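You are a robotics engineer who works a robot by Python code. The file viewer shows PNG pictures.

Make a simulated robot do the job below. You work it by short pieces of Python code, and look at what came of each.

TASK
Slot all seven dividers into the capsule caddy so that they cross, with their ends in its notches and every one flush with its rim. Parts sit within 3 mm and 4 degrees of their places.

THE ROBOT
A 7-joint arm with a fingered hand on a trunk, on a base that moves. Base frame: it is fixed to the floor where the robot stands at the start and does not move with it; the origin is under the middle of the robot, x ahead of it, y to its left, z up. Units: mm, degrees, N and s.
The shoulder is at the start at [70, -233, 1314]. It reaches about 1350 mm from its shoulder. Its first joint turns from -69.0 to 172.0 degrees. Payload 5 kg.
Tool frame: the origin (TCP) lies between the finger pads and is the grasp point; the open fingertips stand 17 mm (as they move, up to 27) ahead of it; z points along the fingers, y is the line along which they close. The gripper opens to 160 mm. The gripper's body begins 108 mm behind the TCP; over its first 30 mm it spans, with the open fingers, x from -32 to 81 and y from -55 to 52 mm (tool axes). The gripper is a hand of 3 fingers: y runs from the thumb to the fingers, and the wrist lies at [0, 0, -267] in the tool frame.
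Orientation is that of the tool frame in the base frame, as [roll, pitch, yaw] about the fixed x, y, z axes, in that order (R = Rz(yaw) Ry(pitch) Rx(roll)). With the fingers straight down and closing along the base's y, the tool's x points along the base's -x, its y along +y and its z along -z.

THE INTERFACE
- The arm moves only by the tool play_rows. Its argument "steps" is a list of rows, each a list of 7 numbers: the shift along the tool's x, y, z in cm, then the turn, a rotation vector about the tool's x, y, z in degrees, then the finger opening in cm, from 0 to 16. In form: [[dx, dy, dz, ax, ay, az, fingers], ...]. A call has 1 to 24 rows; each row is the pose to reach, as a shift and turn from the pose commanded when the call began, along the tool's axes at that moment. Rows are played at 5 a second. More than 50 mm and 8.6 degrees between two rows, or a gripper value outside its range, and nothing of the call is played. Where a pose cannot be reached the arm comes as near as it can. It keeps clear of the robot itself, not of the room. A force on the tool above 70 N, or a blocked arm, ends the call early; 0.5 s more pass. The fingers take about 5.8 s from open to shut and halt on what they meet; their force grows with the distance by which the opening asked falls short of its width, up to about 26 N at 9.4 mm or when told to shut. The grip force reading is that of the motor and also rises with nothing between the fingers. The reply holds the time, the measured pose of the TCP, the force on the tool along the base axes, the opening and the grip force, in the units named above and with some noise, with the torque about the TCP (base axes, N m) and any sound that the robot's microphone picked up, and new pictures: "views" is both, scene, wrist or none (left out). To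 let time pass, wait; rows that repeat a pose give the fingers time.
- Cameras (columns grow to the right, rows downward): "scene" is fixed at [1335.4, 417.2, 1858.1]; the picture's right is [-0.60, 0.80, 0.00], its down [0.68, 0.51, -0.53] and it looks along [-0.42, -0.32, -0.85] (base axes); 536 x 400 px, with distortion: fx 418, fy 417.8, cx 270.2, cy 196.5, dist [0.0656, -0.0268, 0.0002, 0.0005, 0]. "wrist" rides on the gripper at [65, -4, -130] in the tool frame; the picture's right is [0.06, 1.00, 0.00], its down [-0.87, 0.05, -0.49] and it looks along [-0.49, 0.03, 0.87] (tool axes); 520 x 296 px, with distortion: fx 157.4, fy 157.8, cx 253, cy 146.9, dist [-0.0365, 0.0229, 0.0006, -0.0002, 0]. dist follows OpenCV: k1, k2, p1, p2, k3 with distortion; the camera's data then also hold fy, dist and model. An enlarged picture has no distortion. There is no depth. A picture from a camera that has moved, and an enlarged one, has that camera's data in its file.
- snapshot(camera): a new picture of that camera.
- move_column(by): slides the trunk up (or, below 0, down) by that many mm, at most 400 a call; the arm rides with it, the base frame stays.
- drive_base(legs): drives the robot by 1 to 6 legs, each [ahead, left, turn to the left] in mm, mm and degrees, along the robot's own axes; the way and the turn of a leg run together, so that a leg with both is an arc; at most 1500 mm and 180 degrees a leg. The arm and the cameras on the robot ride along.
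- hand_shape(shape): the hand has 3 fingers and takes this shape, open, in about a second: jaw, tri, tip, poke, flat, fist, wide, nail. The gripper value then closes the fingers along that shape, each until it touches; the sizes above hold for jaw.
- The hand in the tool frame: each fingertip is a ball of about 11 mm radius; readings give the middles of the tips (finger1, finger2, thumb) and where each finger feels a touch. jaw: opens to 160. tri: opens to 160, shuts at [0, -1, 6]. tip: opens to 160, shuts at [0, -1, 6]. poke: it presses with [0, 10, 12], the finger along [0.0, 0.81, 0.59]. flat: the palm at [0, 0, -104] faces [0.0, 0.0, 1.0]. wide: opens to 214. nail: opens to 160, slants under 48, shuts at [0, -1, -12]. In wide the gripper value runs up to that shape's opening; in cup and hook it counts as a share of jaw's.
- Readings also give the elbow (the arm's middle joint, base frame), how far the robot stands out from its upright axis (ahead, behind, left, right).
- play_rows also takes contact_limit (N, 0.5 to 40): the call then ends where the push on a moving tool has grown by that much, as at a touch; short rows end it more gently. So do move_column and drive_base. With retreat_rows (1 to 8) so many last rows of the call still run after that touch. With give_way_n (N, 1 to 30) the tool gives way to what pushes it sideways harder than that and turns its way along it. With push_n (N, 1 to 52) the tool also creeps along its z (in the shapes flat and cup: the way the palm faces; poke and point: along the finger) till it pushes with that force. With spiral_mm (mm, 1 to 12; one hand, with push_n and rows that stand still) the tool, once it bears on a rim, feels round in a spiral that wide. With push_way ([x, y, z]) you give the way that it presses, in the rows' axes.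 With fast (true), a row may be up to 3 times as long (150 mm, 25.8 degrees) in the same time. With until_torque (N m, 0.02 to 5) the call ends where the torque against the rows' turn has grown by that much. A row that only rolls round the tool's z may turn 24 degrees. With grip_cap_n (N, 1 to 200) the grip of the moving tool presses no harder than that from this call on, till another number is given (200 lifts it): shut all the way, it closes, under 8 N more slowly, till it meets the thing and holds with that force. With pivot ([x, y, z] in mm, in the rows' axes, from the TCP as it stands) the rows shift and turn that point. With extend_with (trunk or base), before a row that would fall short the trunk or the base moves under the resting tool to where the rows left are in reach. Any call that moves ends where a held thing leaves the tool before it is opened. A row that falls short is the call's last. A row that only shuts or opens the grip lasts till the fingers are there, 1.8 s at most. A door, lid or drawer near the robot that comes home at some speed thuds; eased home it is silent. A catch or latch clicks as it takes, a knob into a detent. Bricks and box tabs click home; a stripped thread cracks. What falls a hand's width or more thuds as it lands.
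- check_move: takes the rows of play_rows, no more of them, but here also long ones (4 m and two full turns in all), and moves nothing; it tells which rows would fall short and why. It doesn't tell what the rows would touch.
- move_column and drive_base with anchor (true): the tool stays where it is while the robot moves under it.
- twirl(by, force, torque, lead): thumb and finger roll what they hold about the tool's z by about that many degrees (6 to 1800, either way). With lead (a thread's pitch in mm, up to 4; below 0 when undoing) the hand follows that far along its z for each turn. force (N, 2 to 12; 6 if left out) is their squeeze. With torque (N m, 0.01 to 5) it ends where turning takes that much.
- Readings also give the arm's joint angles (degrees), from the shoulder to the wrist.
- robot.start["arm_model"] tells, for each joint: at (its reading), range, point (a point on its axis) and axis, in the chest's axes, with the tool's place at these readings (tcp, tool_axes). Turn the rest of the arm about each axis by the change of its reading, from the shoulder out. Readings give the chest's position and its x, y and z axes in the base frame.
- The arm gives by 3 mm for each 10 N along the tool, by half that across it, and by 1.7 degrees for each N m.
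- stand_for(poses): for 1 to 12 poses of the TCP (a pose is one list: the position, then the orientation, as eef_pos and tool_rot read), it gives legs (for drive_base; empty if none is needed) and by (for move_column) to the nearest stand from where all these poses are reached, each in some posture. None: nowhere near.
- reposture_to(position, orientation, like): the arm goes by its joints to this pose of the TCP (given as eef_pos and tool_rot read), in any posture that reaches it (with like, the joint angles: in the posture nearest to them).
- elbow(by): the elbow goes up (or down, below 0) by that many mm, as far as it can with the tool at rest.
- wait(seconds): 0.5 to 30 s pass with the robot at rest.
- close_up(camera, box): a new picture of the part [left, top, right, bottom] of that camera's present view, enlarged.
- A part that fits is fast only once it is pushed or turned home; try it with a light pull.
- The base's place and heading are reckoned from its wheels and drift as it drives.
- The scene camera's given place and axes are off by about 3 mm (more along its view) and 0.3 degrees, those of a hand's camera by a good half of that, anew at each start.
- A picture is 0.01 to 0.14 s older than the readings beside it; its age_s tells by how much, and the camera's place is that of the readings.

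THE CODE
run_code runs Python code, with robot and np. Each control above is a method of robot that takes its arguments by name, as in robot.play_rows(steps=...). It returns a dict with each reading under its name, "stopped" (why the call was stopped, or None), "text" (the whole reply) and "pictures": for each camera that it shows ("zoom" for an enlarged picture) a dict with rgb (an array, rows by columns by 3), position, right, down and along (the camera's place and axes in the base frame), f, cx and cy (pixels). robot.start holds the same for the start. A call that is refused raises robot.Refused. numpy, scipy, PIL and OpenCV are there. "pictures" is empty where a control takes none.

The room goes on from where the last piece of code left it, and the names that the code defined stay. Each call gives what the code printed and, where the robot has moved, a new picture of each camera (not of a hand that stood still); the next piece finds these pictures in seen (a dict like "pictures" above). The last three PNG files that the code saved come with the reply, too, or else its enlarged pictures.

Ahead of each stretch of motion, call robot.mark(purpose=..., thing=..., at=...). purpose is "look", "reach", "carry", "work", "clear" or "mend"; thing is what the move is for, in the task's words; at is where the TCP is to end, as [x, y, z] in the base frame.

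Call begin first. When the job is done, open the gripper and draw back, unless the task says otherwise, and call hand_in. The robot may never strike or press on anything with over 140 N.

Request:
begin()

```text
The code runs in /workdir/runs/start0.
clock: 0.0
eef_pos: [452.6, 334.2, 1138.6]
tool_rot: [180.0, -0.1, -180.0]
contact_force: [-0.4, 1.0, -0.3]
moment: [-0.03, 0.0, -0.02]
gripper_width: 159.8
grip_force: 0.1
shape: jaw
fingertips: [[15.2, 90.1, 7.0], [-15.4, 89.7, 7.2], [-0.4, -92.3, 5.3]]
joint angles: [112.7, -12.2, -85.8, 103.8, -83.7, 21.1, 118.0]
elbow: [565.4, -79.1, 1527.6]
trunk travel left (down, up): [-704.0, 236.0]
robot x, y, heading: [2.2, -3.0, -0.1]
stands out: [671.0, 280.0, 437.0, 315.0]
chest position: [5.5, -0.2, 1314.7]
chest axes: [[1.0, 0.0, -0.004], [0.0, 1.0, 0.0001], [0.004, -0.0001, 1.0]]
at 0 s; pictures: scene, wrist
```

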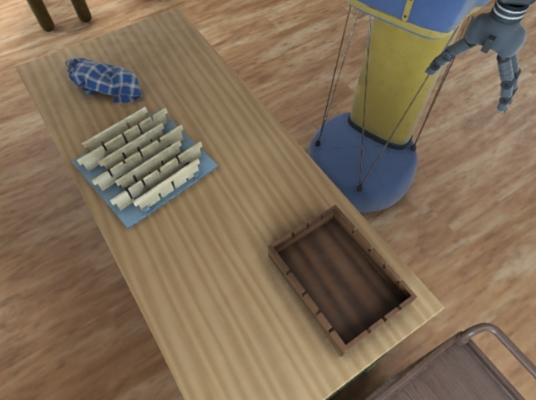

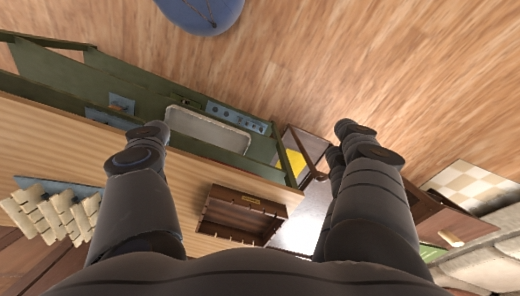

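```python
print(robot.start.keys())
print(robot.start['arm_model'])
for k,v in robot.start['pictures'].items():
    print(k,{a:b for a,b in v.items() if a!='rgb'})
z1=robot.close_up(camera='scene',box=[60,90,230,235])
z2=robot.close_up(camera='scene',box=[255,195,430,365])
for z in (z1,z2):
    p=z['pictures']['zoom']; print(p['rgb'].shape,{a:b for a,b in p.items() if a!='rgb'})
print(z1['text'])
```

```text
dict_keys(['stopped', 'text', 'clock', 'eef_pos', 'tool_rot', 'contact_force', 'moment', 'gripper_width', 'grip_force', 'shape', 'fingertips', 'joint angles', 'elbow', 'trunk travel left (down, up)', 'robot x, y, heading', 'stands out', 'chest position', 'chest axes', 'pictures', 'arm_model'])
{'at': [112.68, -12.18, -85.8, 103.84, -83.71, 21.12, 118.0], 'range': [[-66.0, 170.0], [-23.0, 147.0], [-147.0, 147.0], [2.0, 144.0], [-84.0, 84.0], [-115.0, 115.0], [-172.0, 172.0]], 'point': [[64.7, -145.2, 0.8], [64.7, -233.1, 0.8], [216.4, -197.5, 64.9], [562.0, -77.8, 214.0], [410.0, 318.8, 183.2], [440.6, 334.7, 95.5], [440.9, 334.7, 40.5]], 'axis': [[0.0, -1.0, 0.0001], [0.3893, -0.0001, -0.9211], [0.9004, 0.211, 0.3805], [-0.3741, -0.0715, 0.9246], [0.821, 0.4381, 0.366], [-0.4696, 0.8829, -0.0034], [0.007, -0.0001, -1.0]], 'slides': [False, False, False, False, False, False, False], 'tcp': [442.4, 334.7, -171.3], 'tool_axes': [[-1.0, -0.0001, -0.007], [-0.0001, 1.0, -0.0001], [0.007, -0.0001, -1.0]]}
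scene {'position': array([1335.4,  417.2, 1858.1]), 'right': array([-0.6009,  0.7993,  0.    ]), 'down': array([ 0.6775,  0.5094, -0.5305]), 'along': array([-0.4241, -0.3188, -0.8477]), 'f': 418.0, 'cx': 270.2, 'cy': 196.5, 'fy': 417.8, 'dist': array([ 0.0656, -0.0268,  0.0002,  0.0005,  0.    ]), 'model': 'radial', 'age_s': 0.043}
wrist {'position': array([ 387.4,  330.9, 1268. ]), 'right': array([-6.46e-02,  9.98e-01,  3.00e-04]), 'down': array([0.87  , 0.0561, 0.4899]), 'along': array([ 0.4888,  0.0319, -0.8718]), 'f': 157.4, 'cx': 253.0, 'cy': 146.9, 'fy': 157.8, 'dist': array([-0.0365,  0.0229,  0.0006, -0.0002,  0.    ]), 'model': 'radial', 'age_s': 0.039}
(396, 536, 3) {'position': array([1335.4,  417.2, 1858.1]), 'right': array([-0.6009,  0.7993,  0.    ]), 'down': array([ 0.6775,  0.5094, -0.5305]), 'along': array([-0.4241, -0.3188, -0.8477]), 'f': 1143.7, 'cx': 606.2, 'cy': 290.2, 'age_s': 0.043}
(396, 536, 3) {'position': array([1335.4,  417.2, 1858.1]), 'right': array([-0.6009,  0.7993,  0.    ]), 'down': array([ 0.6775,  0.5094, -0.5305]), 'along': array([-0.4241, -0.3188, -0.8477]), 'f': 982.1, 'cx': 99.8, 'cy': 3.3, 'age_s': 0.043}
2.74 times; it has an f, cx and cy of its own
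at 0 s; pictures: 002_zoom.png, 003_zoom.png
```

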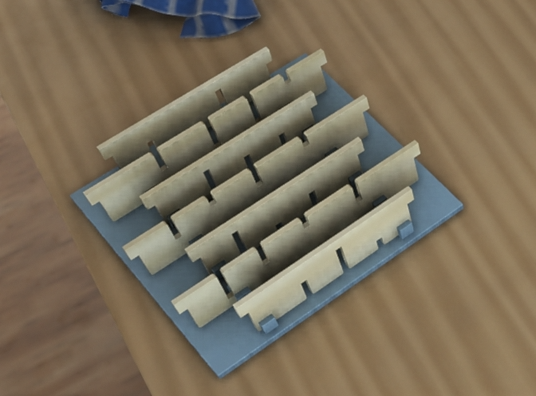

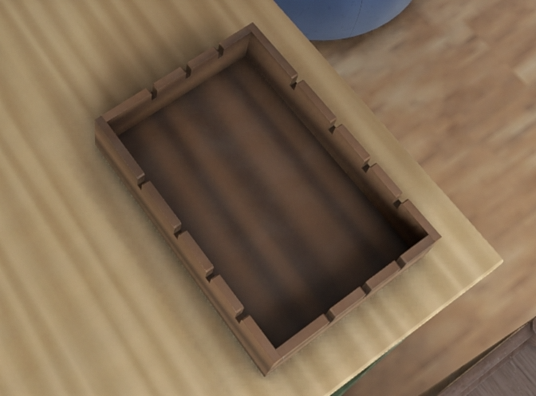

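```python
import cv2
from PIL import Image
def zoom(cam,box):
    return robot.close_up(camera=cam,box=box)['pictures']['zoom']
def save(p,name,s=2):
    im=p['rgb'] if isinstance(p,dict) else p
    Image.fromarray(cv2.resize(im,None,fx=s,fy=s,interpolation=cv2.INTER_CUBIC)).save(name)
Z={}
Z['r1']=zoom('scene',[70,140,158,206])
Z['r2']=zoom('scene',[125,98,213,164])
Z['r3']=zoom('scene',[115,150,203,216])
for k in ('r1','r2','r3'):
    save(Z[k],k+'.png'); print({a:b for a,b in Z[k].items() if a in('f','cx','cy')})
```

```text
{'f': 2517.4, 'cx': 1199.5, 'cy': 338.6}
{'f': 2511.1, 'cx': 872.1, 'cy': 589.4}
{'f': 2508.0, 'cx': 931.0, 'cy': 278.7}
at 0 s; pictures: r1.png, r2.png, r3.png
```

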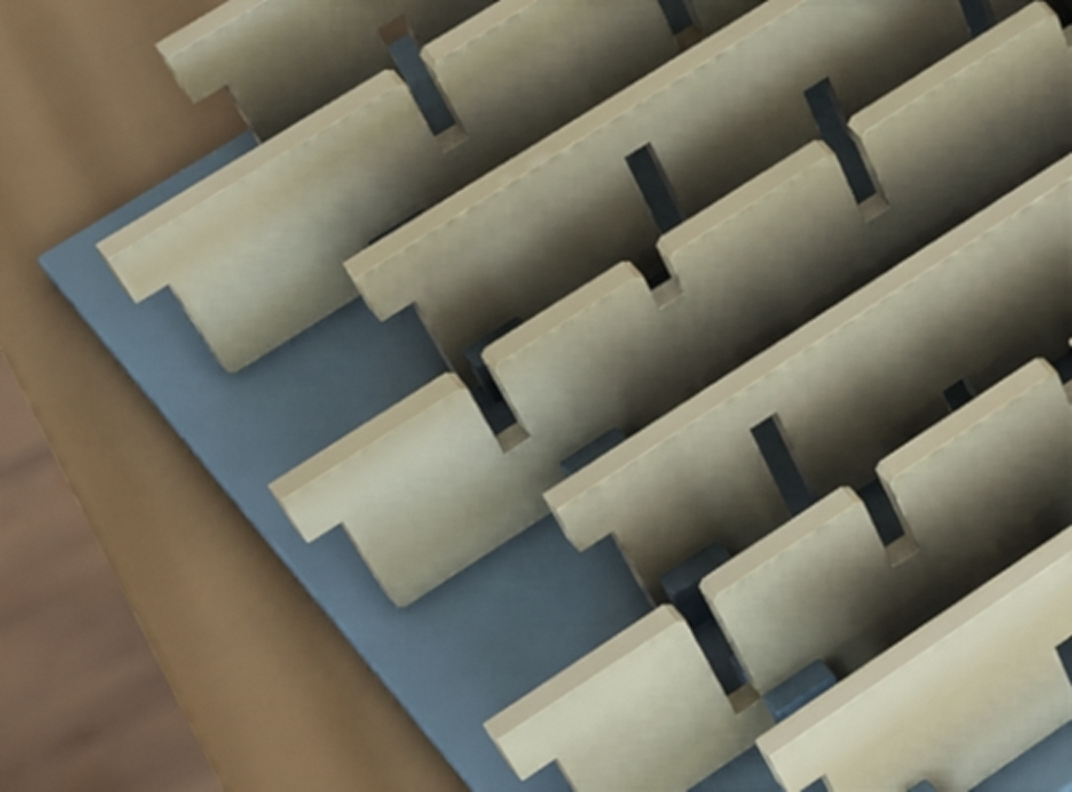

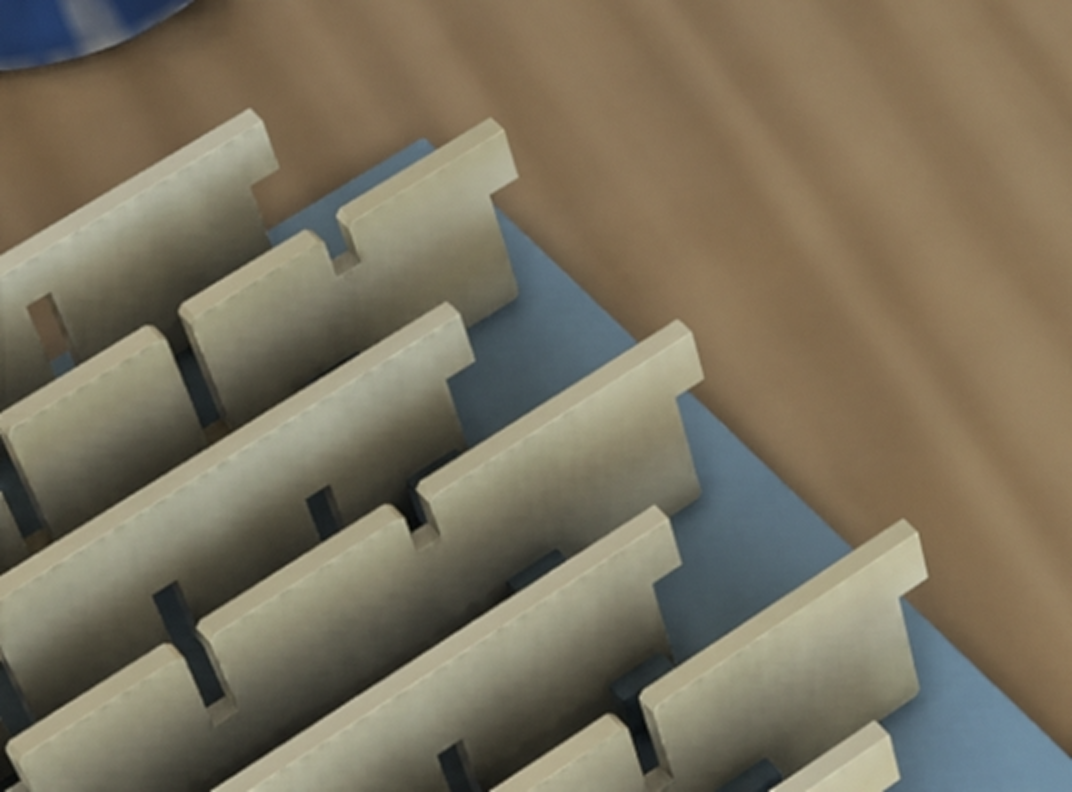

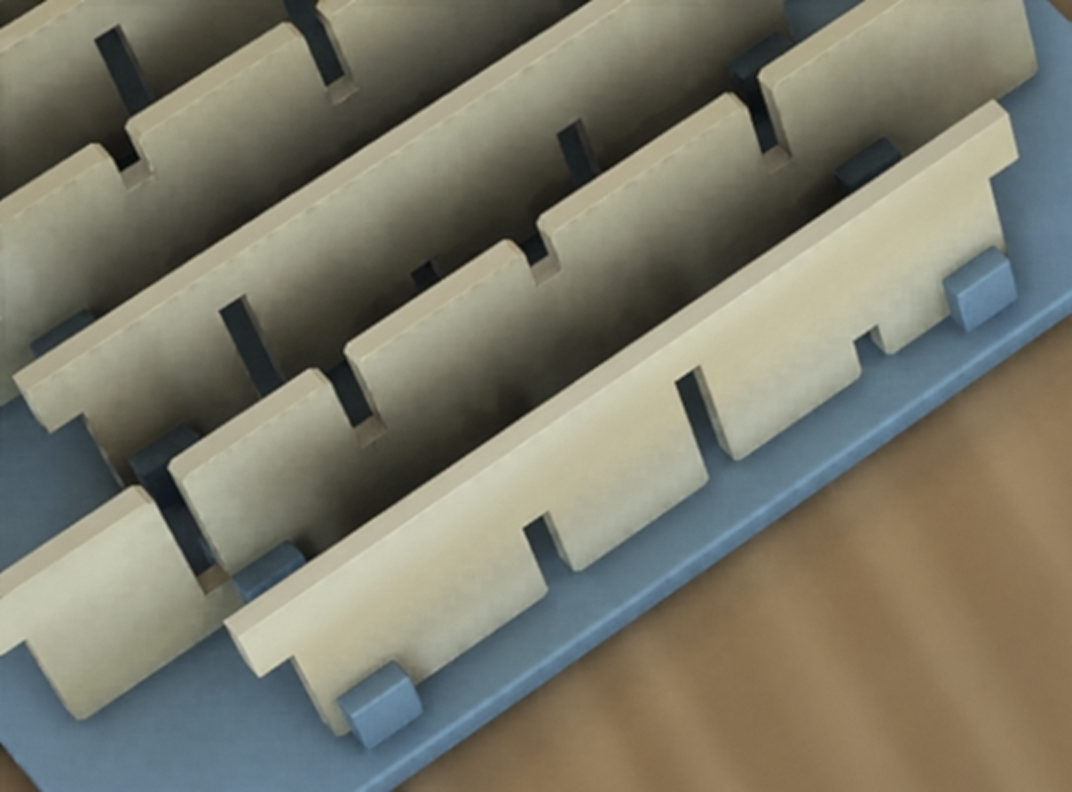

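```python
Z['c1']=zoom('scene',[262,198,350,264])
Z['c2']=zoom('scene',[335,240,423,306])
Z['c3']=zoom('scene',[305,295,393,361])
Z['c4']=zoom('scene',[262,245,350,311])
Z['c5']=zoom('scene',[345,275,433,341])
for k in ('c1','c2','c3'):
    save(Z[k],k+'.png'); print({a:b for a,b in Z[k].items() if a in('f','cx','cy')})
```

```text
{'f': 2508.0, 'cx': 53.7, 'cy': -8.9}
{'f': 2514.2, 'cx': -381.2, 'cy': -259.4}
{'f': 2533.1, 'cx': -205.0, 'cy': -591.8}
at 0 s; pictures: c1.png, c2.png, c3.png
```

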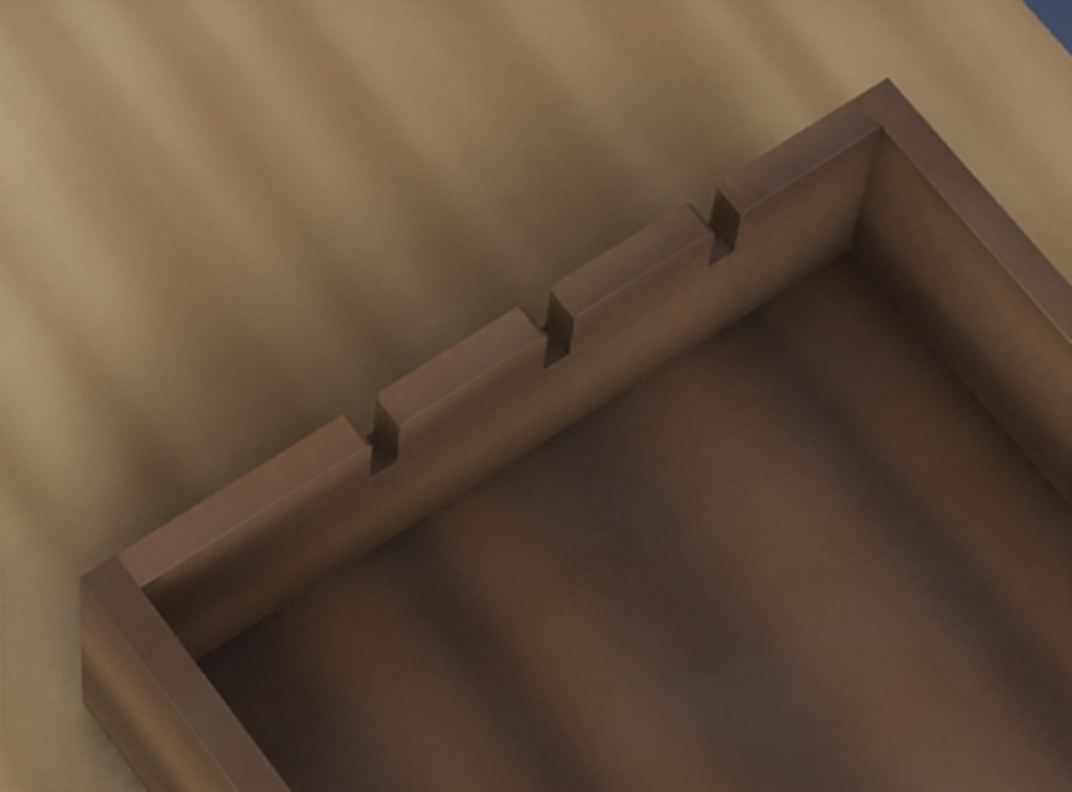

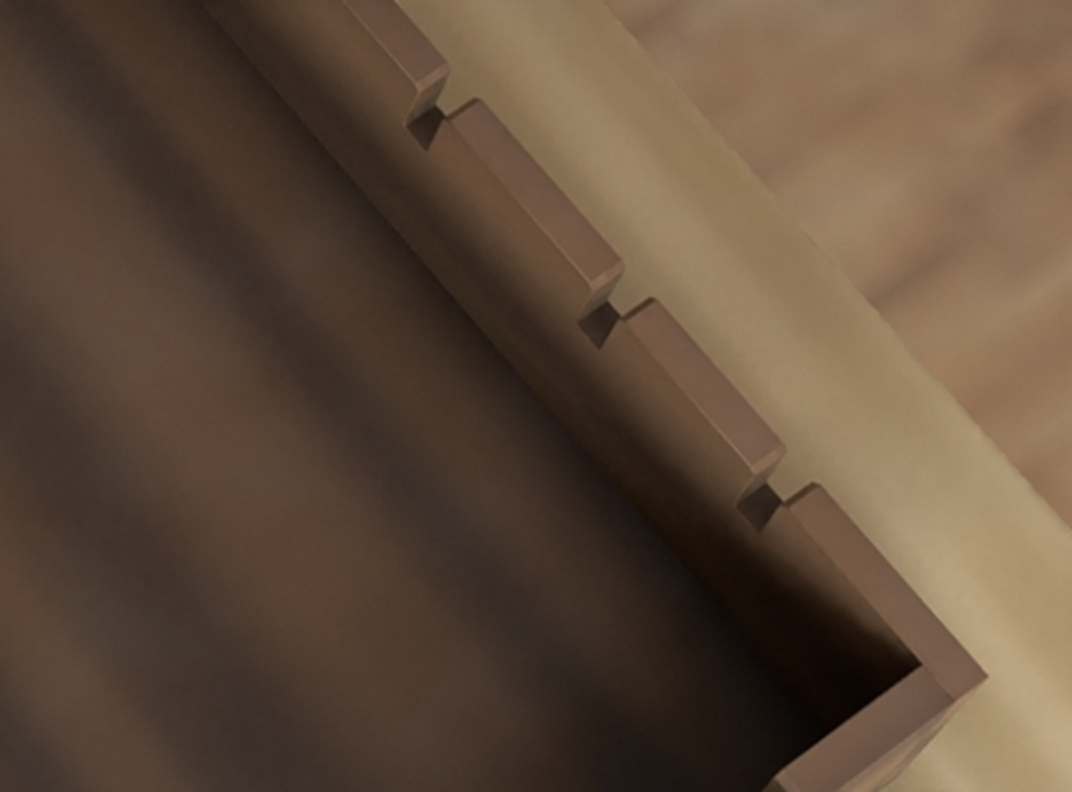

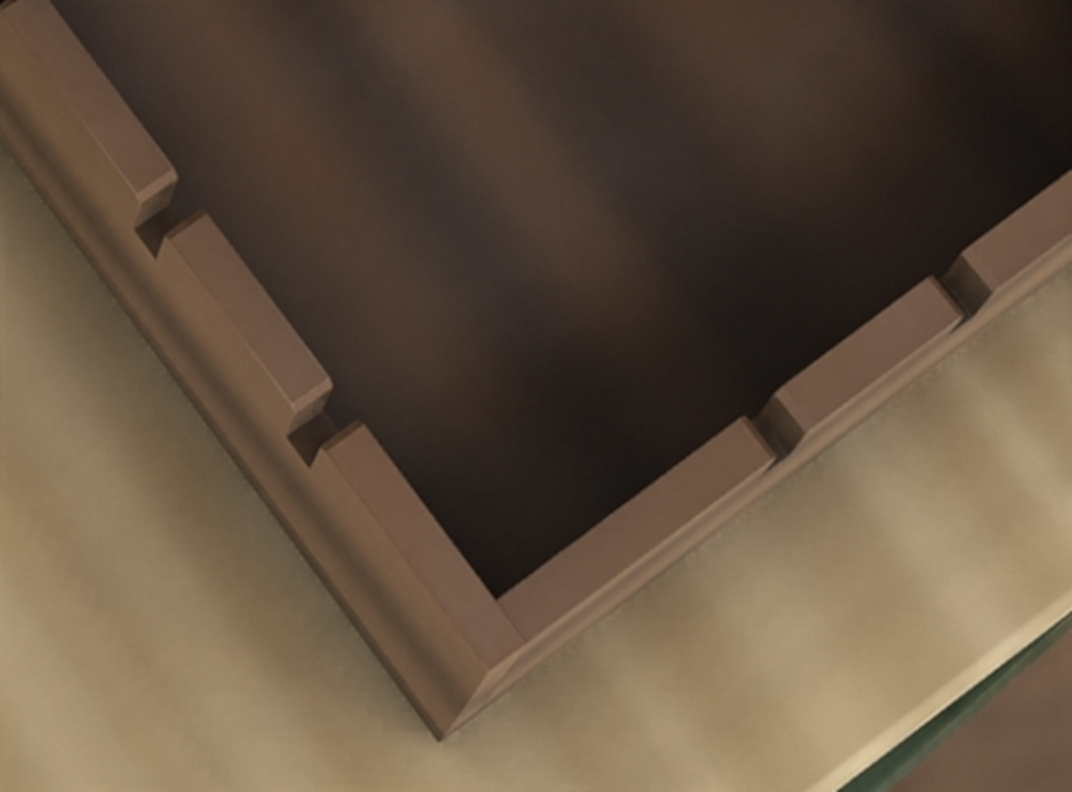

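```python
Z['w1']=zoom('wrist',[0,170,130,255])
Z['w2']=zoom('wrist',[180,175,310,255])
for k in ('w1','w2'):
    save(Z[k],k+'.png'); print({a:b for a,b in Z[k].items() if a!='rgb'})
save(Z['c4'],'c4.png')
```

```text
{'position': array([ 387.4,  330.9, 1268. ]), 'right': array([-6.46e-02,  9.98e-01,  3.00e-04]), 'down': array([0.87  , 0.0561, 0.4899]), 'along': array([ 0.4888,  0.0319, -0.8718]), 'f': 533.6, 'cx': 881.4, 'cy': -74.2, 'age_s': 0.039}
{'position': array([ 387.4,  330.9, 1268. ]), 'right': array([-6.46e-02,  9.98e-01,  3.00e-04]), 'down': array([0.87  , 0.0561, 0.4899]), 'along': array([ 0.4888,  0.0319, -0.8718]), 'f': 572.7, 'cx': 289.3, 'cy': -102.2, 'age_s': 0.039}
at 0 s; pictures: w1.png, w2.png, c4.png
```

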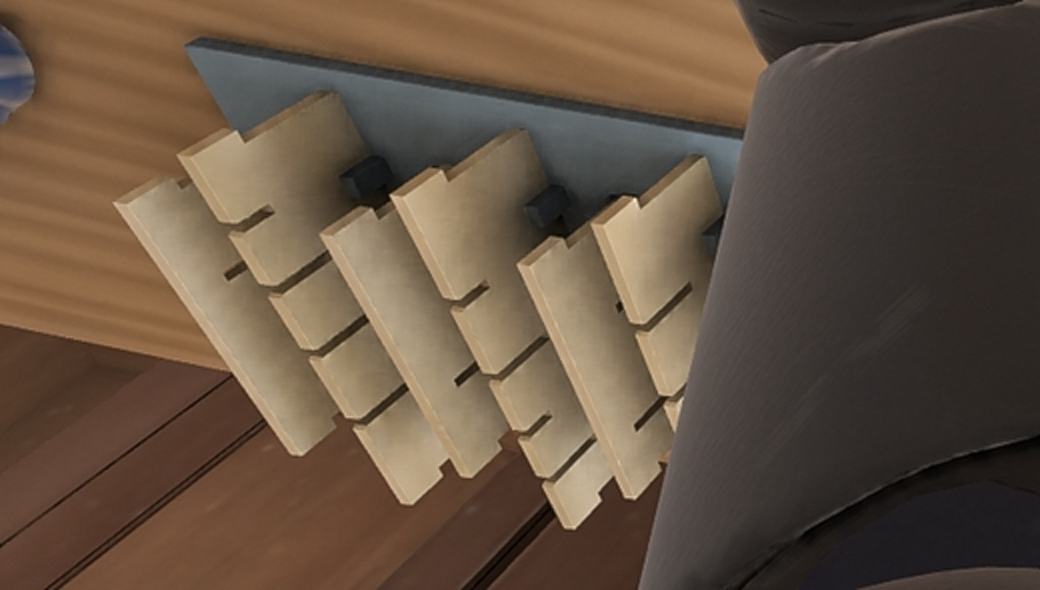

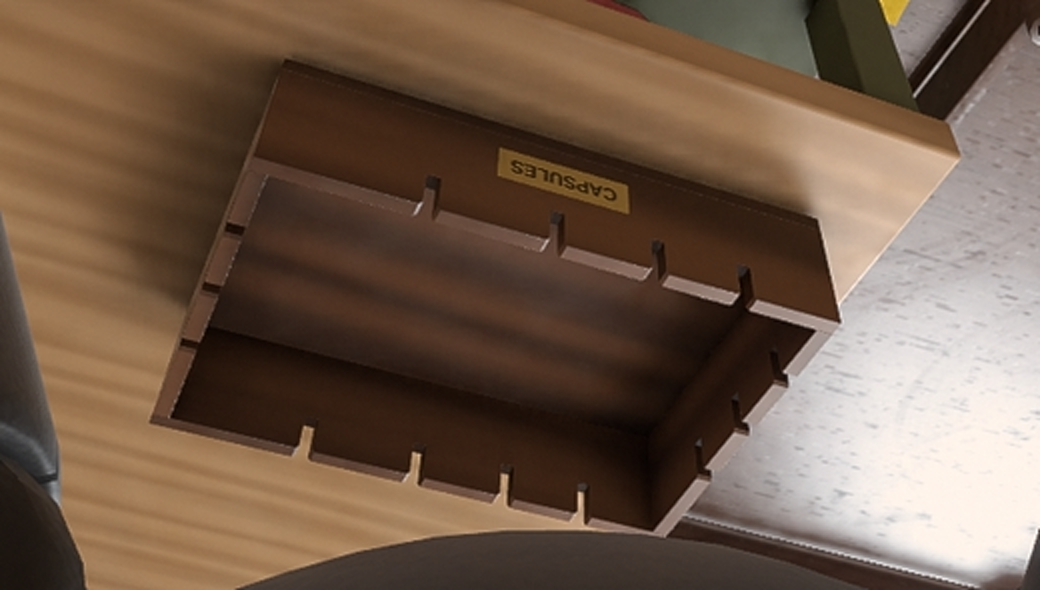

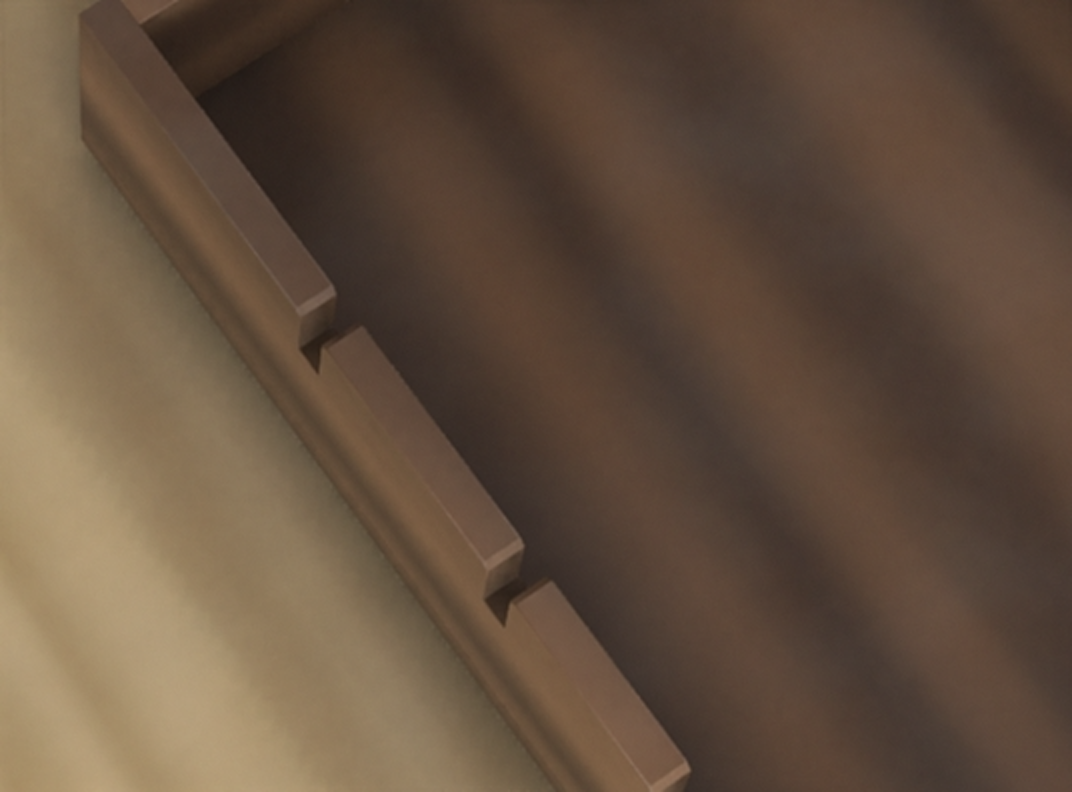

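```python
def ray(p,u,v,s=2):
    u=(u+0.5)/s-0.5; v=(v+0.5)/s-0.5
    if 'dist' in p:
        K=np.array([[p['f'],0,p['cx']],[0,p.get('fy',p['f']),p['cy']],[0,0,1.]])
        x,y=cv2.undistortPoints(np.array([[[u,v]]],float),K,np.array(p['dist']))[0,0]
    else:
        x=(u-p['cx'])/p['f']; y=(v-p['cy'])/p['f']
    d=np.array(p['along'])+x*np.array(p['right'])+y*np.array(p['down'])
    return np.array(p['position'],float),d/np.linalg.norm(d)
def tri(*rs):
    A=np.zeros((3,3));b=np.zeros(3)
    for o,d in rs:
        M=np.eye(3)-np.outer(d,d);A+=M;b+=M@o
    X=np.linalg.solve(A,b)
    return X,[round(float(np.linalg.norm(np.cross(X-o,d))),2) for o,d in rs]
def onz(r,z):
    o,d=r; return o+d*(z-o[2])/d[2]
def proj(p,X,s=1):
    X=np.atleast_2d(X)-np.array(p['position'])
    z=X@np.array(p['along']);x=X@np.array(p['right'])/z;y=X@np.array(p['down'])/z
    if 'dist' in p:
        k1,k2,p1,p2,k3=p['dist'];r2=x*x+y*y;k=1+k1*r2+k2*r2*r2+k3*r2**3
        x,y=x*k+2*p1*x*y+p2*(r2+2*x*x),y*k+p1*(r2+2*y*y)+2*p2*x*y
    u=p['f']*x+p['cx'];v=p.get('fy',p['f'])*y+p['cy']
    return np.stack([(u+.5)*s-.5,(v+.5)*s-.5],1)
np.set_printoptions(precision=2,suppress=True,linewidth=150)
pairs={'A':(('c1',888,78),('w2',250,156)),'B':(('c1',81,578),('w2',150,421)),'C':(('c3',492,668),('w2',667,535)),'D':(('c2',988,677),('w2',840,323)),
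'Ai':(('c1',882,127),('w2',265,176)),'Bi':(('c1',141,587),('w2',171,417)),'Di':(('c2',921,664),('w2',816,329)),
'S0n':(('r2',251,108),('w1',113,204)),'L0n':(('r2',492,118),('w1',177,155)),'S1n':(('r2',448,302),('w1',320,234)),'L1n':(('r2',679,319),('w1',390,194)),'S2n':(('r2',655,505),('w1',518,263)),'L2n':(('r2',905,519),('w1',592,222)),
'S0f':(('r1',156,45),('w1',291,455)),'L0f':(('r1',96,244),('w1',403,504)),'S1f':(('r1',344,263),('w1',459,476)),'L1f':(('r1',269,486),('w1',564,528)),'S2f':(('r1',543,494),('w1',624,497))}
for k,(a,b) in pairs.items():
    print(k,*tri(ray(Z[a[0]],*a[1:]),ray(Z[b[0]],*b[1:])))
```

```text
A [777.23 212.63 909.48] [0.18, 0.18]
B [979.52 143.4  905.72] [0.84, 0.84]
C [1075.23  426.05  902.24] [0.08, 0.08]
D [875.24 492.91 907.43] [2.88, 2.88]
Ai [788.84 218.37 909.79] [0.15, 0.15]
Bi [973.99 155.01 906.57] [0.98, 0.98]
Di [880.53 481.65 907.37] [2.55, 2.55]
S0n [ 834.54 -437.75  907.13] [5.08, 5.08]
L0n [ 799.42 -386.37  906.67] [4.92, 4.92]
S1n [ 850.47 -351.57  906.26] [4.62, 4.62]
L1n [ 819.69 -301.6   906.24] [4.5, 4.5]
S2n [ 866.35 -265.59  905.62] [4.28, 4.28]
L2n [ 833.08 -213.82  906.09] [4.1, 4.1]
S0f [1043.24 -479.1   904.96] [4.33, 4.33]
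L0f [1090.99 -443.2   904.58] [4.42, 4.42]
S1f [1059.04 -393.54  904.21] [3.6, 3.6]
L1f [1111.47 -358.64  903.9 ] [3.41, 3.41]
S2f [1075.25 -307.05  903.82] [3.34, 3.34]
at 0 s; pictures: none, as the robot has not moved
```

```python
zt=906.
# back-top corners (edge on -y side) near/far
ends={'S0':(('r2',251,108),('r1',156,45)),'L0':(('r2',492,118),('r1',96,244)),'S1':(('r2',448,302),('r1',344,263)),'L1':(('r2',679,319),('r1',269,486)),
'S2':(('r2',655,505),('r1',543,494)),'L2':(('r2',905,519),('r1',484,725)),'S3':(('r3',993,99),('r3',225,624))}
E={}
for k,(a,b) in ends.items():
    n=onz(ray(Z[a[0]],*a[1:]),zt);f=onz(ray(Z[b[0]],*b[1:]),zt);E[k]=(n,f)
    d=f-n;print(k,n,f,(n+f)/2,np.linalg.norm(d).round(1),np.degrees(np.arctan2(d[1],d[0])).round(2))
print('thick',np.linalg.norm(onz(ray(Z['r3'],993,99),zt)-onz(ray(Z['r3'],1009,113),zt)),np.linalg.norm(onz(ray(Z['r3'],225,624),zt)-onz(ray(Z['r3'],237,640),zt)))
C={k:onz(ray(Z[pairs[k][0][0]],*pairs[k][0][1:]),zt) for k in ('A','B','C','D','Ai','Bi','Di')}
print(C)
for a,b in ('AB','DC','AD','BC'):
    d=C[b]-C[a];print(a,b,np.linalg.norm(d),np.degrees(np.arctan2(d[1],d[0])))
Z['r4']=zoom('scene',[95,112,183,178])
Z['r5']=zoom('scene',[85,165,173,231])
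Z['r6']=zoom('scene',[140,128,228,194])
def rect(ps,O,U,V,nu,nv,res):
    uu,vv=np.meshgrid(np.arange(nu)/res,np.arange(nv)/res)
    X=O+uu.reshape(-1,1)*U+vv.reshape(-1,1)*V
    acc=np.zeros((nv,nu,3));w=np.zeros((nv,nu,1))
    for p in ps:
        m=proj(p,X).reshape(nv,nu,2).astype(np.float32)
        im=cv2.remap(p['rgb'],m[...,0],m[...,1],cv2.INTER_CUBIC).astype(float)
        h,wd=p['rgb'].shape[:2]
        ok=((m[...,0]>2)&(m[...,0]<wd-3)&(m[...,1]>2)&(m[...,1]<h-3))[...,None]
        acc+=im*ok;w+=ok
    return np.clip(acc/np.maximum(w,1),0,255).astype(np.uint8)
ims=[]
for k,(n,f) in E.items():
    u=(f-n)/np.linalg.norm(f-n);nrm=np.array([-u[1],u[0],0])
    c=(n+f)/2+nrm*6
    im=rect([Z[q] for q in('r1','r2','r3','r4','r5','r6')],c-160*u+[0,0,5],u,np.array([0,0,-1.]),320*3,75*3,3).copy()
    im=(255*(im/255)**0.7).astype(np.uint8)
    for x in range(-150,151,10):
        cv2.line(im,((x+160)*3,0),((x+160)*3,10 if x%50==0 else 5),(255,0,0),1)
    for zz in range(0,71,10):
        cv2.line(im,(0,(zz+5)*3),(12,(zz+5)*3),(255,0,0),1)
    cv2.putText(im,k,(15,200),0,1,(255,0,0),2)
    ims.append(im)
Image.fromarray(np.vstack(ims[1::2])).save('L.png');Image.fromarray(np.vstack(ims[0::2])).save('S.png')
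```

```text
S0 [ 830.02 -445.01  906.  ] [1041.03 -483.64  906.  ] [ 935.52 -464.32  906.  ] 214.5 -10.37
L0 [ 795.16 -392.81  906.  ] [1089.02 -447.49  906.  ] [ 942.09 -420.15  906.  ] 298.9 -10.54
S1 [ 847.01 -357.26  906.  ] [1057.61 -396.44  906.  ] [ 952.31 -376.85  906.  ] 214.2 -10.54
L1 [ 816.28 -307.    906.  ] [1110.32 -361.07  906.  ] [ 963.3  -334.04  906.  ] 299.0 -10.42
S2 [ 863.71 -270.23  906.  ] [1074.2  -309.35  906.  ] [ 968.95 -289.79  906.  ] 214.1 -10.53
L2 [ 830.31 -218.49  906.  ] [1124.23 -272.98  906.  ] [ 977.27 -245.73  906.  ] 298.9 -10.5
S3 [ 880.39 -183.2   906.  ] [1091.43 -221.13  906.  ] [ 985.91 -202.16  906.  ] 214.4 -10.19
thick 5.889029068531678 5.350689937808714
{'A': array([775.22, 212.07, 906.  ]), 'B': array([979.44, 142.62, 906.  ]), 'C': array([1076.26,  425.94,  906.  ]), 'D': array([873.76, 495.86, 906.  ]), 'Ai': array([786.68, 217.73, 906.  ]), 'Bi': array([973.57, 153.84, 906.  ]), 'Di': array([879.23, 484.25, 906.  ])}
A B 215.6965892485731 -18.781944972637678
D C 214.23567051708235 -19.048433024638182
A D 300.4090322637246 70.85277127440067
B C 299.4068416232181 71.13156214901043
at 0 s; pictures: L.png, S.png
```

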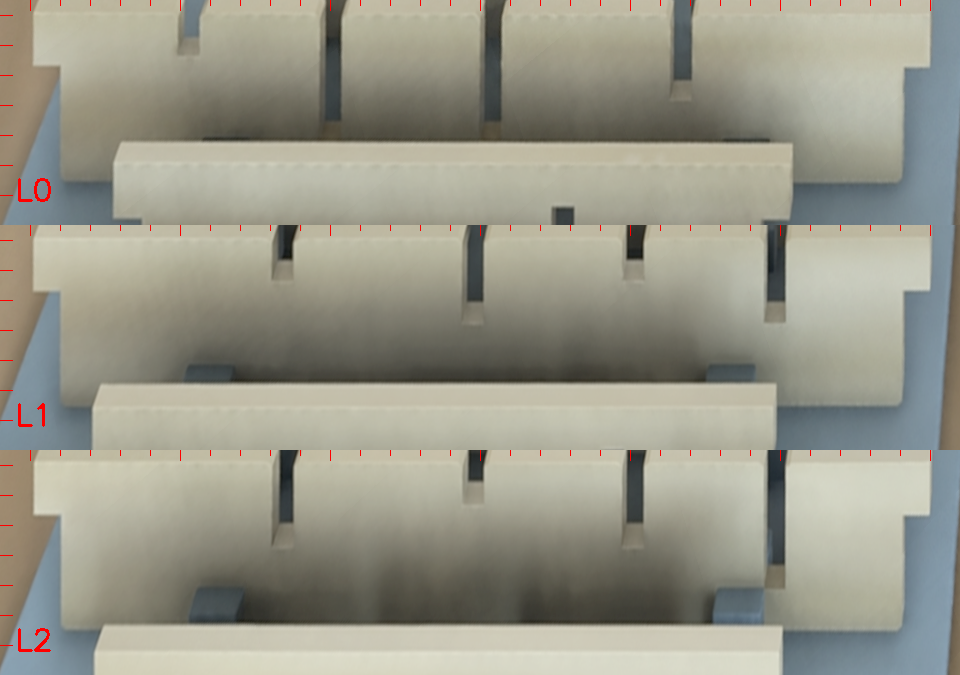

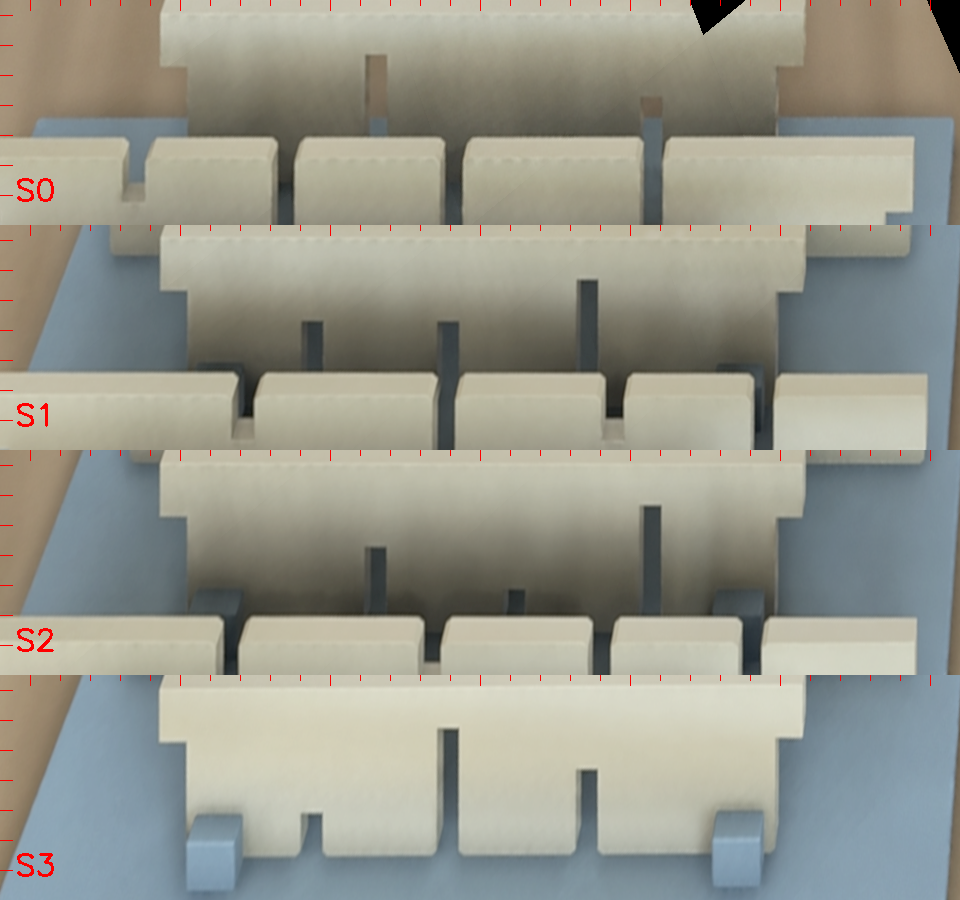

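```python
from scipy.spatial.transform import Rotation as Rot
from scipy.optimize import least_squares
sc0=robot.start['pictures']['scene']
print('table',[onz(ray(sc0,u,v,1),843) for u,v in((444,308),(178,8),(17,67),(325,399))])
cc=(C['A']+C['B']+C['C']+C['D'])/4;print(cc)
def hd(a): a=np.radians(a);return np.array([np.cos(a),np.sin(a),0])
ex,ey=hd(-19),hd(71)
im=rect([Z[q] for q in('c1','c2','c3','c4','c5')],cc-160*ey-120*ex,ey,ex,960,720,3)
Image.fromarray((255*(im/255)**0.6).astype(np.uint8)).save('cad.png')
place={'L2':(-56.6,0),'L0':(-11.3,0),'L1':(35.3,0),'S1':(0,-66.3),'S2':(0,-3),'S0':(0,50.5),'S3':(0,98)}
gpsi={'L2':169.5,'L0':349.5,'L1':169.5,'S1':169.5,'S3':169.5,'S0':349.5,'S2':349.5}
poses=[]
for k in place:
    g=(E[k][0]+E[k][1])/2;p=cc+place[k][0]*ex+place[k][1]*ey
    poses.append((k,g,gpsi[k]));poses.append((k,p,251 if k[0]=='L' else 161))
wrap=lambda a:(a+180)%360-180
P=[[float(p[0]),float(p[1]),900.,180,0,float(wrap(a))] for k,p,a in poses if k!='S1']
print(robot.stand_for(poses=P)['text'])
AM=robot.start['arm_model']
def fk(q):
    R=np.eye(3);t=np.zeros(3);pts=[]
    for i in range(7):
        a=np.array(AM['axis'][i]);a=a/np.linalg.norm(a);p=np.array(AM['point'][i])
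        pts.append(R@p+t)
        Ri=Rot.from_rotvec(a*np.radians(q[i]-AM['at'][i])).as_matrix()
        t=R@(p-Ri@p)+t;R=R@Ri
    return R@np.array(AM['tcp'])+t,R@np.array(AM['tool_axes']).T,pts
def Rd(psi): return Rot.from_euler('xyz',[180,0,psi],degrees=True).as_matrix()
rg=np.array(AM['range'])
def ik(p,R,q0):
    mid=rg.mean(1);h=(rg[:,1]-rg[:,0])/2
    def f(q):
        t,Rq,_=fk(q)
        return np.r_[t-p,300*Rot.from_matrix(Rq@R.T).as_rotvec(),2*((q-mid)/h)**3]
    s=least_squares(f,np.clip(q0,rg[:,0]+1,rg[:,1]-1),bounds=(rg[:,0],rg[:,1]))
    return s.x,np.linalg.norm(s.fun[:6])
for b in ((150,200),(220,200)):
    print(b)
    for k,p,a in poses:
        q0=np.array([70,10,-60,70,-50,40,40-(a-180)*0.9])
        q,e=ik(np.array([p[0]-b[0],p[1]-b[1],900-1314.7]),Rd(a),q0);print(k,a,q.round(0),round(e,1),fk(q)[2][3].round(0))
```

```text
table [array([829.39, 563.88, 843.  ]), array([ 348.3 , -776.74,  843.  ]), array([ 931.23, -981.62,  843.  ]), array([1171.2 ,  442.69,  843.  ])]
[926.17 319.12 906.  ]
legs: [[150.0, 150.0, 0.0]]
by: 0.0
(150, 200)
L2 169.5 [ 104.   47. -122.   86.  -69.   11.   49.] 0.0 [ 462. -623.   84.]
L2 251 [ 104.    4. -118.   93.  -62.   13.   18.] 0.0 [ 613. -237.  127.]
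L0 349.5 [ 106.   57. -126.   80.  -70.   13. -148.] 0.0 [ 389. -688.   75.]
L0 251 [ 104.    4. -119.   88.  -63.   15.   13.] 0.0 [ 615. -241.  120.]
L1 169.5 [ 104.   53. -122.   83.  -71.   11.   40.] 0.0 [ 424. -660.   75.]
L1 251 [ 103.    4. -119.   82.  -64.   17.    7.] 0.0 [ 617. -240.  112.]
S1 169.5 [ 105.   55. -122.   81.  -71.   11.   36.] 0.0 [ 404. -677.   70.]
S1 161 [ 104.   11. -119.   94.  -63.   12.  102.] 0.0 [ 609. -307.  123.]
S2 349.5 [ 106.   50. -125.   85.  -69.   12. -135.] 0.0 [ 443. -641.   87.]
S2 161 [ 103.    5. -118.   87.  -64.   15.  101.] 0.0 [ 616. -246.  115.]
S0 349.5 [ 107.   59. -126.   76.  -71.   13. -152.] 0.0 [ 376. -697.   72.]
S0 161 [ 102.   -1. -118.   80.  -64.   17.  100.] 0.0 [ 616. -193.  106.]
S3 169.5 [ 104.   44. -122.   86.  -69.   12.   52.] 0.0 [ 483. -600.   89.]
S3 161 [ 101.   -6. -118.   72.  -65.   20.   98.] 0.0 [ 613. -144.   94.]
(220, 200)
L2 169.5 [ 106.   53. -122.   97.  -70.    7.   53.] 0.0 [ 417. -664.   84.]
L2 251 [ 106.    4. -117.  103.  -62.   10.   26.] 0.0 [ 611. -243.  137.]
L0 349.5 [ 108.   65. -123.   90.  -73.    8. -145.] 0.0 [ 326. -728.   64.]
L0 251 [ 105.    6. -118.   98.  -62.   11.   21.] 0.0 [ 612. -254.  132.]
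L1 169.5 [ 106.   60. -122.   94.  -72.    7.   44.] 0.0 [ 370. -701.   71.]
L1 251 [ 104.    6. -118.   93.  -62.   13.   15.] 0.0 [ 613. -261.  126.]
S1 169.5 [ 106.   63. -121.   92.  -73.    7.   39.] 0.0 [ 346. -716.   64.]
S1 161 [ 105.   12. -118.  104.  -63.    9.  109.] 0.0 [ 605. -320.  133.]
S2 349.5 [ 107.   56. -123.   96.  -70.    8. -131.] 0.0 [ 393. -683.   82.]
S2 161 [ 105.    6. -117.   97.  -63.   11.  109.] 0.0 [ 613. -261.  127.]
S0 349.5 [ 108.   67. -124.   87.  -74.    8. -150.] 0.0 [ 310. -737.   59.]
S0 161 [ 104.    1. -117.   91.  -63.   14.  108.] 0.0 [ 615. -211.  119.]
S3 169.5 [ 106.   50. -122.   98.  -69.    8.   57.] 0.0 [ 442. -641.   90.]
S3 161 [ 103.   -3. -116.   84.  -64.   16.  107.] 0.0 [ 613. -166.  110.]
at 0 s; pictures: scene, wrist, cad.png
```

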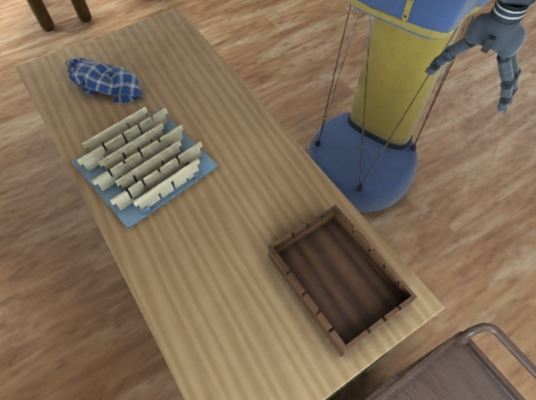

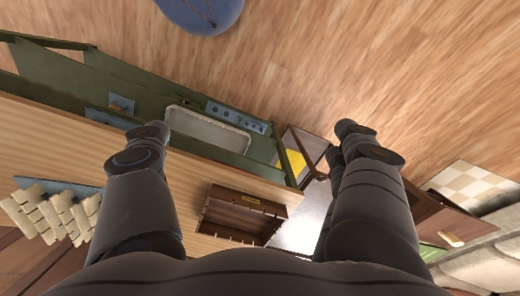

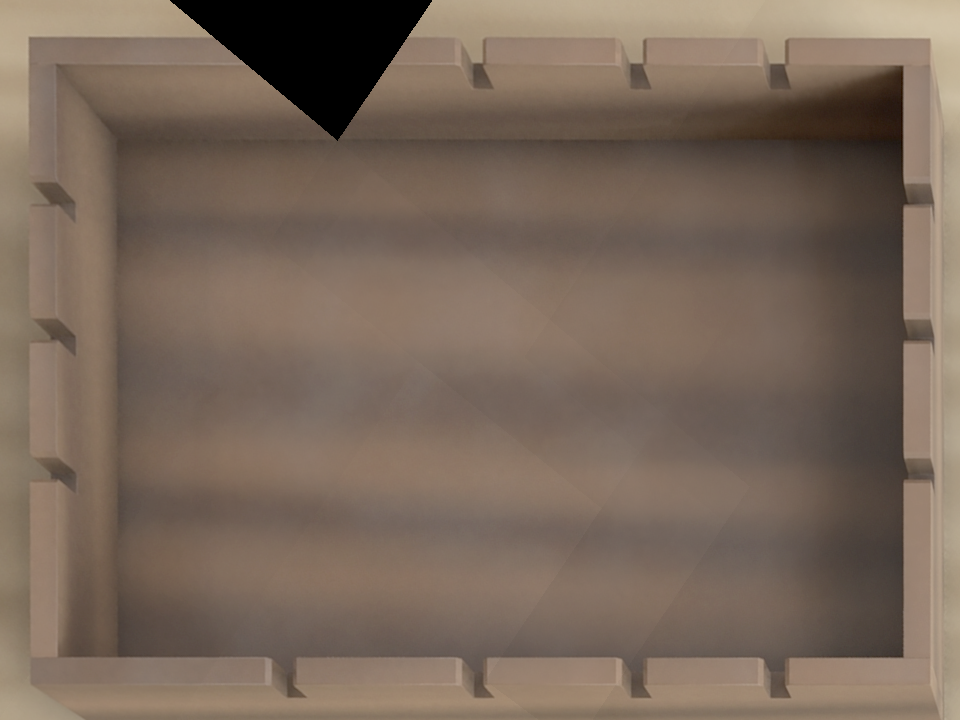

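```python
Z['c6']=zoom('scene',[305,198,393,264])
robot.mark(purpose='reach',thing='long divider',at=[652,534,1138])
r=robot.drive_base(legs=[[200,200,0]])
print(r['text'])
for i in range(4):
    s=robot.snapshot(camera='wrist');p=s['pictures']['wrist'];print(s.keys() if i==0 else '',p['position'],p['along']*1000,p['right']*1000)
```

```text
clock: 2.1
eef_pos: [653.1, 542.9, 1139.7]
tool_rot: [-179.9, 0.0, -179.8]
contact_force: [0.3, 0.6, 0.1]
moment: [0.03, -0.02, 0.02]
gripper_width: 159.9
grip_force: 0.1
shape: jaw
fingertips: [[14.7, 90.4, 5.8], [-15.0, 90.6, 6.3], [-0.4, -92.3, 5.3]]
joint angles: [112.7, -12.2, -85.7, 103.9, -83.7, 21.2, 118.1]
elbow: [773.4, 130.0, 1528.1]
trunk travel left (down, up): [-704.0, 236.0]
robot x, y, heading: [204.7, 208.4, 0.3]
stands out: [669.0, 280.0, 436.0, 317.0]
chest position: [210.0, 206.7, 1313.2]
chest axes: [[1.0, 0.0024, -0.0031], [-0.0024, 1.0, 0.0011], [0.0031, -0.0011, 1.0]]
dict_keys(['stopped', 'text', 'taken', 'pictures']) [ 589.6  539.1 1269.3] [ 489.8   30.7 -871.3] [-63.4 998.   -0.6]
 [ 589.6  539.1 1269.3] [ 489.8   30.7 -871.3] [-63.4 998.   -0.6]
 [ 589.6  539.1 1269.3] [ 489.8   30.7 -871.3] [-63.4 998.   -0.6]
 [ 589.6  539.1 1269.3] [ 489.8   30.7 -871.3] [-63.4 998.   -0.6]
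at 2 s; pictures: scene, wrist, 019_zoom.png
```

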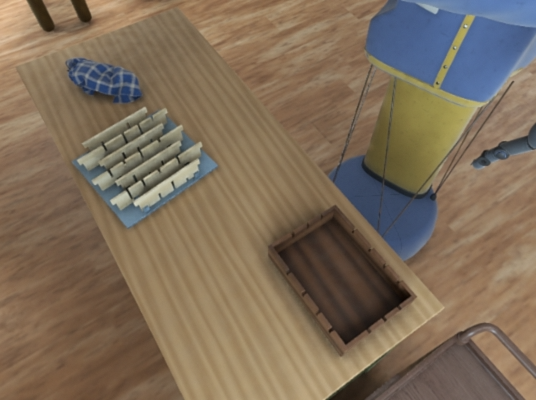

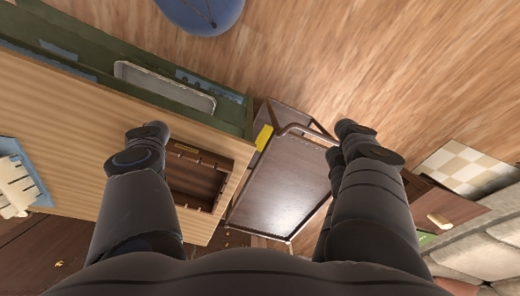

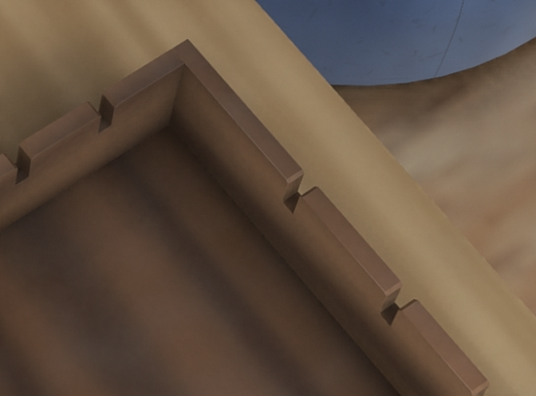

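```python
LOG=[]
def camR(p):
    M=np.array([p['right'],p['down'],p['along']]).T
    U,_,Vt=np.linalg.svd(M);return U@Vt
def logr(r,p=None):
    if p is None: p=robot.snapshot(camera='wrist')['pictures']['wrist']
    LOG.append((np.array(r['eef_pos']),Rot.from_euler('xyz',r['tool_rot'],degrees=True).as_matrix(),np.array(p['position']),camR(p)))
logr(robot.start,robot.start['pictures']['wrist']);logr(r)
def mount():
    Rm=Rot.from_matrix([R.T@Rc for p,R,pc,Rc in LOG]).mean().as_matrix()
    tm=np.mean([(Rc@Rm.T).T@(pc-p) for p,R,pc,Rc in LOG],0)
    return tm,Rm
TM,RM=mount();TM=np.array([65,-3.8,-129.7]);print(mount())
def tool_of(p):
    R=camR(p)@RM.T;return np.array(p['position'])-R@TM,R
def now():
    return tool_of(robot.snapshot(camera='wrist')['pictures']['wrist'])
def eul(R): return Rot.from_matrix(R).as_euler('xyz',degrees=True)
cmd=list(now());print(cmd[0],eul(cmd[1]))
def mkrows(ps,Rs,ws):
    p0,R0=cmd
    return [[*(R0.T@(p-p0)/10).round(4).tolist(),*np.degrees(Rot.from_matrix(R0.T@R).as_rotvec()).round(3).tolist(),round(float(w)/10,3)] for p,R,w in zip(ps,Rs,ws)]
def ease(n,a=0.25):
    t=(np.arange(n)+.5)/n;v=np.minimum(1,np.minimum(t,1-t)/a);s=np.cumsum(v);return s/s[-1]
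def bez(P,s):
    from scipy.special import comb
    P=np.array(P,float);n=len(P)-1;t=np.linspace(0,1,400)[:,None]
    Q=sum(comb(n,i)*t**i*(1-t)**(n-i)*P[i] for i in range(n+1))
    L=np.r_[0,np.cumsum(np.linalg.norm(np.diff(Q,axis=0),axis=1))]
    return np.stack([np.interp(np.array(s)*L[-1],L,Q[:,k]) for k in range(3)],1)
def brief(r):
    print('t',r['clock'],'stopped',r['stopped'],'eef',r['eef_pos'],r['tool_rot'],'F',r['contact_force'],'M',r['moment'],'w',r['gripper_width'],'gf',r['grip_force'],'tips',np.array(r['fingertips']).tolist(),'q',r['joint angles'],'chest',r['chest position'])
    for k in r:
        if k not in robot.start: print(' ',k,r[k])
def play(ps,Rs,ws,**kw):
    if np.isscalar(ws): ws=[ws]*len(ps)
    r=robot.play_rows(steps=mkrows(ps,Rs,ws),**kw);logr(r);brief(r)
    n=now()
    if r['stopped'] is None: cmd[0],cmd[1]=np.array(ps[-1],float),Rs[-1]
    else: cmd[0],cmd[1]=n
    print('now',n[0],eul(n[1]),'cmd',cmd[0],eul(cmd[1]))
    return r
g=(E['L2'][0]+E['L2'][1])/2+3*hd(79.5);g[2]=962
s=ease(24,0.2)
ps=bez([cmd[0],[g[0]-60,g[1]+150,1070],[g[0],g[1],1070],g],s);Rs=[Rd(180+(169.5-180)*t) for t in s]
print(np.linalg.norm(np.diff(ps,axis=0),axis=1))
ck=robot.check_move(steps=mkrows(ps,Rs,[26]*24));print(ck)
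```

```text
(array([  64.47,   -3.55, -129.44]), array([[ 0.06, -0.87, -0.49],
       [ 1.  ,  0.05,  0.03],
       [-0.  , -0.49,  0.87]]))
[ 654.55  542.81 1139.57] [-179.93   -0.02 -179.93]
[14.66 24.43 34.2  43.98 46.91 46.91 46.91 46.91 46.91 46.91 46.91 46.91 46.91 46.91 46.91 46.91 46.9  46.89 43.89 33.96 24.28 14.64  4.89]
{'stopped': None, 'text': 'every row is in reach\nfingertips at the last pose, as now bent (base frame): [[981.0, -150.0, 955.0], [1010.0, -156.0, 955.0], [963.0, -332.0, 956.0]]', 'every row is in reach': '', 'fingertips at the last pose, as now bent (base frame)': [[981.0, -150.0, 955.0], [1010.0, -156.0, 955.0], [963.0, -332.0, 956.0]], 'pictures': {}}
at 2 s; pictures: scene, wrist
```

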